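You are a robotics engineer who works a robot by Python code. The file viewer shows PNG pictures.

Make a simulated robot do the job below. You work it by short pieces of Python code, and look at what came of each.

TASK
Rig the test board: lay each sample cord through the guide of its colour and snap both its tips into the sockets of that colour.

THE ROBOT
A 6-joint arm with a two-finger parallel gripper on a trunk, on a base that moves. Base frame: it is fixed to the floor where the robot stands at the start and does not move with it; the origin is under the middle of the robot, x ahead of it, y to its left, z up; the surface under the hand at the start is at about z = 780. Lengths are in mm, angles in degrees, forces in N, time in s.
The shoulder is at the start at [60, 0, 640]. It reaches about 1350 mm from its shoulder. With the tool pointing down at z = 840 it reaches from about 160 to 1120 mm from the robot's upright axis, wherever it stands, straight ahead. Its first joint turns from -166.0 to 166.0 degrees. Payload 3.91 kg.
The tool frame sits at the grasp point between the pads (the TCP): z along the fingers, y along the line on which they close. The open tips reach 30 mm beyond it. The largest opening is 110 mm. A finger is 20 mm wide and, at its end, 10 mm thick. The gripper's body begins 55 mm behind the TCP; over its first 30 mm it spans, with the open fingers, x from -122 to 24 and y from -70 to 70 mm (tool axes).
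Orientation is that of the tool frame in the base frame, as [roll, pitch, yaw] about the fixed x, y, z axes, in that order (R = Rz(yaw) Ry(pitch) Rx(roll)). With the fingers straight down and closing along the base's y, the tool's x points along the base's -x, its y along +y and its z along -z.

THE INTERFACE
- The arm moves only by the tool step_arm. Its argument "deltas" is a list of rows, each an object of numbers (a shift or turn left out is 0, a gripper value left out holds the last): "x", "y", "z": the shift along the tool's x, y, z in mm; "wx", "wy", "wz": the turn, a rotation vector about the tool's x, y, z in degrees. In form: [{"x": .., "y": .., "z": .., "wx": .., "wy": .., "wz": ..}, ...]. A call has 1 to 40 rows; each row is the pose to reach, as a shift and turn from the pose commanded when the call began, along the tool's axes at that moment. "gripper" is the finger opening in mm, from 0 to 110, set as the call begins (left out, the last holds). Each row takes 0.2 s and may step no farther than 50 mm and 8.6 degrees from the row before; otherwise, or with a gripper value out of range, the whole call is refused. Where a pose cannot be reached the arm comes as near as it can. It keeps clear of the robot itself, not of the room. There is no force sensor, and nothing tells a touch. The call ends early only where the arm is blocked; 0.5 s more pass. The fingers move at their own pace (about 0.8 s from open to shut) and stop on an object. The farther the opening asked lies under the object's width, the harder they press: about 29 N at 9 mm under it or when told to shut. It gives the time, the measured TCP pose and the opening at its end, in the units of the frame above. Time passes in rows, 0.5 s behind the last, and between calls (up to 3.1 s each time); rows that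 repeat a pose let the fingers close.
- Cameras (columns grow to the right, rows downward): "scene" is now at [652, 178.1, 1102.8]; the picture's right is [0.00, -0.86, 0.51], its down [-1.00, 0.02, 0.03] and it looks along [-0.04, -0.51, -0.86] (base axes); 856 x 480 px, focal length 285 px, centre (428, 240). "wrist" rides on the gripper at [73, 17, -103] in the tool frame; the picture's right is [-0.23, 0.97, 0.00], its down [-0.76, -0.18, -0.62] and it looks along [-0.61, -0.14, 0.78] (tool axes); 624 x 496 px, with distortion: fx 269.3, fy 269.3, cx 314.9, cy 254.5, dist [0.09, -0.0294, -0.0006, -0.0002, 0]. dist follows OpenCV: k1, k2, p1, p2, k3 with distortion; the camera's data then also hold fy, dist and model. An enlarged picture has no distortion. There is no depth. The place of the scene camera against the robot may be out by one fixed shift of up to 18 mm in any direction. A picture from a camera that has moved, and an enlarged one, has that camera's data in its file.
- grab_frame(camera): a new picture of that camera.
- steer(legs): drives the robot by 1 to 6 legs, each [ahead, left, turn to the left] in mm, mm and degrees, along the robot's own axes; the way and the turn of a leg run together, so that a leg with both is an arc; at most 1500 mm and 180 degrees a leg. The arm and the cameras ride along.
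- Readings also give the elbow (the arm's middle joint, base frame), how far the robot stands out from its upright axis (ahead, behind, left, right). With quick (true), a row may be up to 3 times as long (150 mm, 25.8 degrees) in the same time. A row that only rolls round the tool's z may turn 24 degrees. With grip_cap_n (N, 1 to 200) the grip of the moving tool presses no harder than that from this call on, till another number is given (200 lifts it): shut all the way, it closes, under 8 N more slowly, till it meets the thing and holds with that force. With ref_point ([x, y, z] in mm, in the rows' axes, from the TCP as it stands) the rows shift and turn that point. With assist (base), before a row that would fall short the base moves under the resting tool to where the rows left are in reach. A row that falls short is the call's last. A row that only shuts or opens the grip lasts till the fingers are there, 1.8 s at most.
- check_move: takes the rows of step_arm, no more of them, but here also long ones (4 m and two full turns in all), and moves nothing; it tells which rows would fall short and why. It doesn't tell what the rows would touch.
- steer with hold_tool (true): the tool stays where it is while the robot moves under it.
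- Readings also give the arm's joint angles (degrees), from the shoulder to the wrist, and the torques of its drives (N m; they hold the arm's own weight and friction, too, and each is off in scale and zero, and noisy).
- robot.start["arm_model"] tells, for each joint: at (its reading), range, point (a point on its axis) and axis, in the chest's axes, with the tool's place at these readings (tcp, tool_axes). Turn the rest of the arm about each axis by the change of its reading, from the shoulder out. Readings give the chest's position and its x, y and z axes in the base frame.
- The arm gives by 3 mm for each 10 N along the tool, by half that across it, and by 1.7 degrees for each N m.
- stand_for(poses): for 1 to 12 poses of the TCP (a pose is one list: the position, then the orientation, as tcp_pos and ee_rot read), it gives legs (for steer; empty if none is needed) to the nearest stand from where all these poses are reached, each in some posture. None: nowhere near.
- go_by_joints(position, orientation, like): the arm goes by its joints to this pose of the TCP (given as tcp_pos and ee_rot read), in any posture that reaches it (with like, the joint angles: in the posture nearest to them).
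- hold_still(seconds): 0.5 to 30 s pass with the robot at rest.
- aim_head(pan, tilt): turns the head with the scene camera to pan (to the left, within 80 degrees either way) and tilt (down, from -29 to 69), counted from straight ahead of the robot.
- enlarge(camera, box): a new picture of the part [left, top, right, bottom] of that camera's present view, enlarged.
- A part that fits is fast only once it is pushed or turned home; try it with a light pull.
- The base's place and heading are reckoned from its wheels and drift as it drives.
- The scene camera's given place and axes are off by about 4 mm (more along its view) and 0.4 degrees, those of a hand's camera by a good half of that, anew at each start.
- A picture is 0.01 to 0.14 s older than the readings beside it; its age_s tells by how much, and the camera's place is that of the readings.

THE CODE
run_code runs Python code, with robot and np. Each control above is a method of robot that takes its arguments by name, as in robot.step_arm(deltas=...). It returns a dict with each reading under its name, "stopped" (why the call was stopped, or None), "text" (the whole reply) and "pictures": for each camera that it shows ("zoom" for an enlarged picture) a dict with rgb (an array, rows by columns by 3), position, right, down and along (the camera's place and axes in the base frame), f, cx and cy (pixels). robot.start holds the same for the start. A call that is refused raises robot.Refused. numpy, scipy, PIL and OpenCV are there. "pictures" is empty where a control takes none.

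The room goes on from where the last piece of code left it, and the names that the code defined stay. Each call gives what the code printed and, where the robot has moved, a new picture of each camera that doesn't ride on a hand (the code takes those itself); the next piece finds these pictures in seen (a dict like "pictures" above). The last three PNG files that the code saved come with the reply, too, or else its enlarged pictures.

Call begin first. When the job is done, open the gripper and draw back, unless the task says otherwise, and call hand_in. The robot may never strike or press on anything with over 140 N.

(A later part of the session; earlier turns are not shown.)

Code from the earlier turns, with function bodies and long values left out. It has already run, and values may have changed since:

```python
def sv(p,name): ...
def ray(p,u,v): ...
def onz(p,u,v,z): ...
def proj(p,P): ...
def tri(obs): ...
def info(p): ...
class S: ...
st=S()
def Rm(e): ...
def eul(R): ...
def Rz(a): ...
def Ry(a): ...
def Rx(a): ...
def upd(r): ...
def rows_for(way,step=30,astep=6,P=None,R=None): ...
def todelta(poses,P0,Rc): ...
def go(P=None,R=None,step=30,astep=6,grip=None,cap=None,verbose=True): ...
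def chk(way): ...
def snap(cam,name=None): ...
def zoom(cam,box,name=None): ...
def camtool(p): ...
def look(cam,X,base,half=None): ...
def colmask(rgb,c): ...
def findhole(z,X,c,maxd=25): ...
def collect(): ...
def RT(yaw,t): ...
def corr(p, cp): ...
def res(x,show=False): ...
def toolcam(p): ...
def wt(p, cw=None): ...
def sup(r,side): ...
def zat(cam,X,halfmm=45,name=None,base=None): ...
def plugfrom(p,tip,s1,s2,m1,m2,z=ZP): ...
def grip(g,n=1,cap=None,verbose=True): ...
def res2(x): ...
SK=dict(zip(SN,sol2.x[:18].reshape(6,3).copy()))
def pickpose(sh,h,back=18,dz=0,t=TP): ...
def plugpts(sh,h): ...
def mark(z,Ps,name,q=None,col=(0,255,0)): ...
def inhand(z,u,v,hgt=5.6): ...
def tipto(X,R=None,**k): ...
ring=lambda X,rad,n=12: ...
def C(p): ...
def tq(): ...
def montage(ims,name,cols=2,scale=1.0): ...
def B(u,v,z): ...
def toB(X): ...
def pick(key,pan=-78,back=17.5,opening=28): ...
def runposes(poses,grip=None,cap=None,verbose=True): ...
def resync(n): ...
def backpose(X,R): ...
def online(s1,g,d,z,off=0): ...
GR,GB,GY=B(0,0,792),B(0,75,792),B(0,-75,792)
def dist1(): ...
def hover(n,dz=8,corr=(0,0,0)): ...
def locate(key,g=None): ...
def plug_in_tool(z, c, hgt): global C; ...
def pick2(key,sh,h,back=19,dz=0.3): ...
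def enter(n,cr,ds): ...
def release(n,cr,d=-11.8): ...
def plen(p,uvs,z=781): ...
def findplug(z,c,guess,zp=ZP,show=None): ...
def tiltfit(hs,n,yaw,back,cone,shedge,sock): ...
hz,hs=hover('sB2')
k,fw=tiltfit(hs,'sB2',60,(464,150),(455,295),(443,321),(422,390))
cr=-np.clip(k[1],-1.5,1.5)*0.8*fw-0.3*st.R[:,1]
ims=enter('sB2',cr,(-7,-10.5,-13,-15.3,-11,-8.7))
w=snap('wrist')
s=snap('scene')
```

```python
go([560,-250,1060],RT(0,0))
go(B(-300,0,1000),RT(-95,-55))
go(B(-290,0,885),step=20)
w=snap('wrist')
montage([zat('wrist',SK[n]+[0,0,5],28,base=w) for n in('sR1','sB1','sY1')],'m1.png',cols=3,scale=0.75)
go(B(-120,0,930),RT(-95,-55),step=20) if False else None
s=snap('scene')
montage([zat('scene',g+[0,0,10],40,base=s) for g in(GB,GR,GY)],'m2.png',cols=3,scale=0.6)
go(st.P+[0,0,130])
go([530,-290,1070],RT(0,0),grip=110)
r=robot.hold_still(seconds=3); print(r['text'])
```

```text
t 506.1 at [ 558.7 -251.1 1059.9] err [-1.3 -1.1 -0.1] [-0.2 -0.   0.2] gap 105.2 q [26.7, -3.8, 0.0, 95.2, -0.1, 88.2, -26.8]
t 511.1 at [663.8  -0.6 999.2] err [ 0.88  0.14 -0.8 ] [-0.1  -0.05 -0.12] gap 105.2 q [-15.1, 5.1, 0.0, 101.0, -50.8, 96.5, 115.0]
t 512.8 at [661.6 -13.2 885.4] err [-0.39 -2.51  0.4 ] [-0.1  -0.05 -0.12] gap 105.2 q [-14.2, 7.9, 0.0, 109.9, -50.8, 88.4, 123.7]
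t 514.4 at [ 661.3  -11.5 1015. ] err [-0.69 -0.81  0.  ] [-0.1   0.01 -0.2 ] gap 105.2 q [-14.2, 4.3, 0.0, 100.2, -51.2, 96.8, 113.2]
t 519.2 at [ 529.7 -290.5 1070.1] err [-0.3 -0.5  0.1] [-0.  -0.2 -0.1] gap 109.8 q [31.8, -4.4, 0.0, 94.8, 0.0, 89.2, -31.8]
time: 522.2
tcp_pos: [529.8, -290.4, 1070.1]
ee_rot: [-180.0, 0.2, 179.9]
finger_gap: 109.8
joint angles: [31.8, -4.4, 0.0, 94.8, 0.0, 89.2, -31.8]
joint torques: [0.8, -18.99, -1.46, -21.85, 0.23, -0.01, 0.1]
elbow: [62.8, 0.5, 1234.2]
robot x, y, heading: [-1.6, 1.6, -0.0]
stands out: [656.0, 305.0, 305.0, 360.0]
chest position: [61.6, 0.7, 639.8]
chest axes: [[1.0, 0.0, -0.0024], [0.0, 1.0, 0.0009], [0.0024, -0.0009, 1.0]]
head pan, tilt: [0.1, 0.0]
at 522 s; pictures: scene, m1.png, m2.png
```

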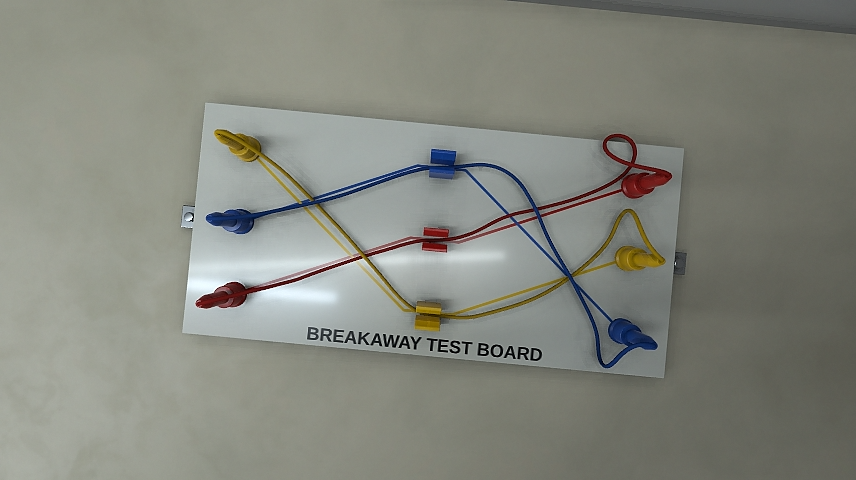

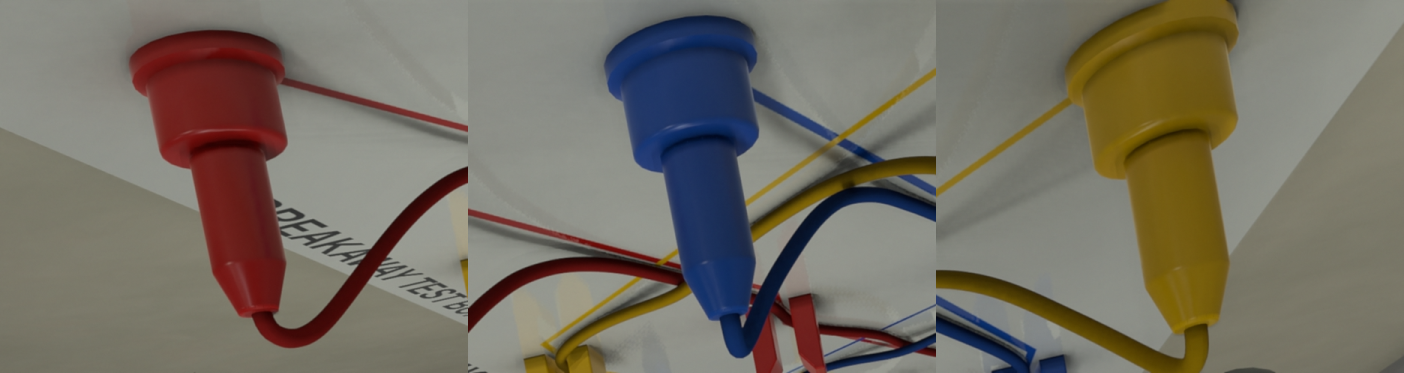

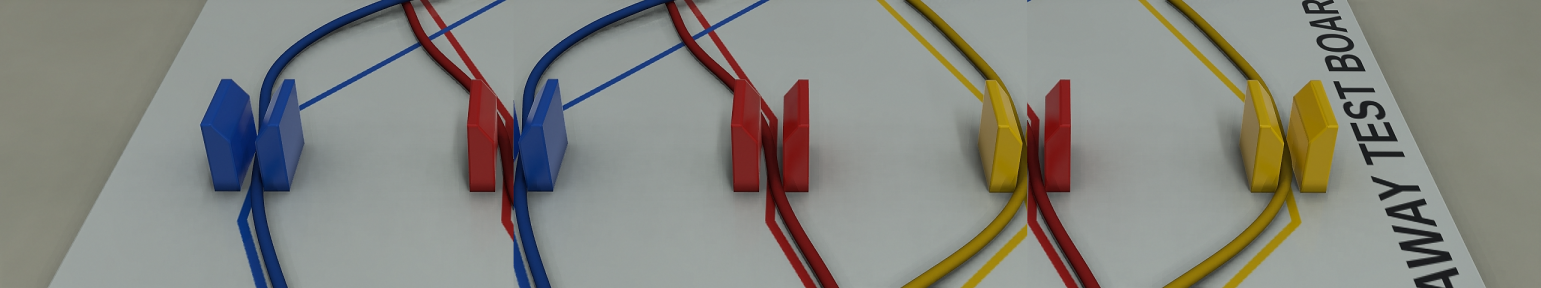

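Request:
hand_in()

```text
Handed in.
```

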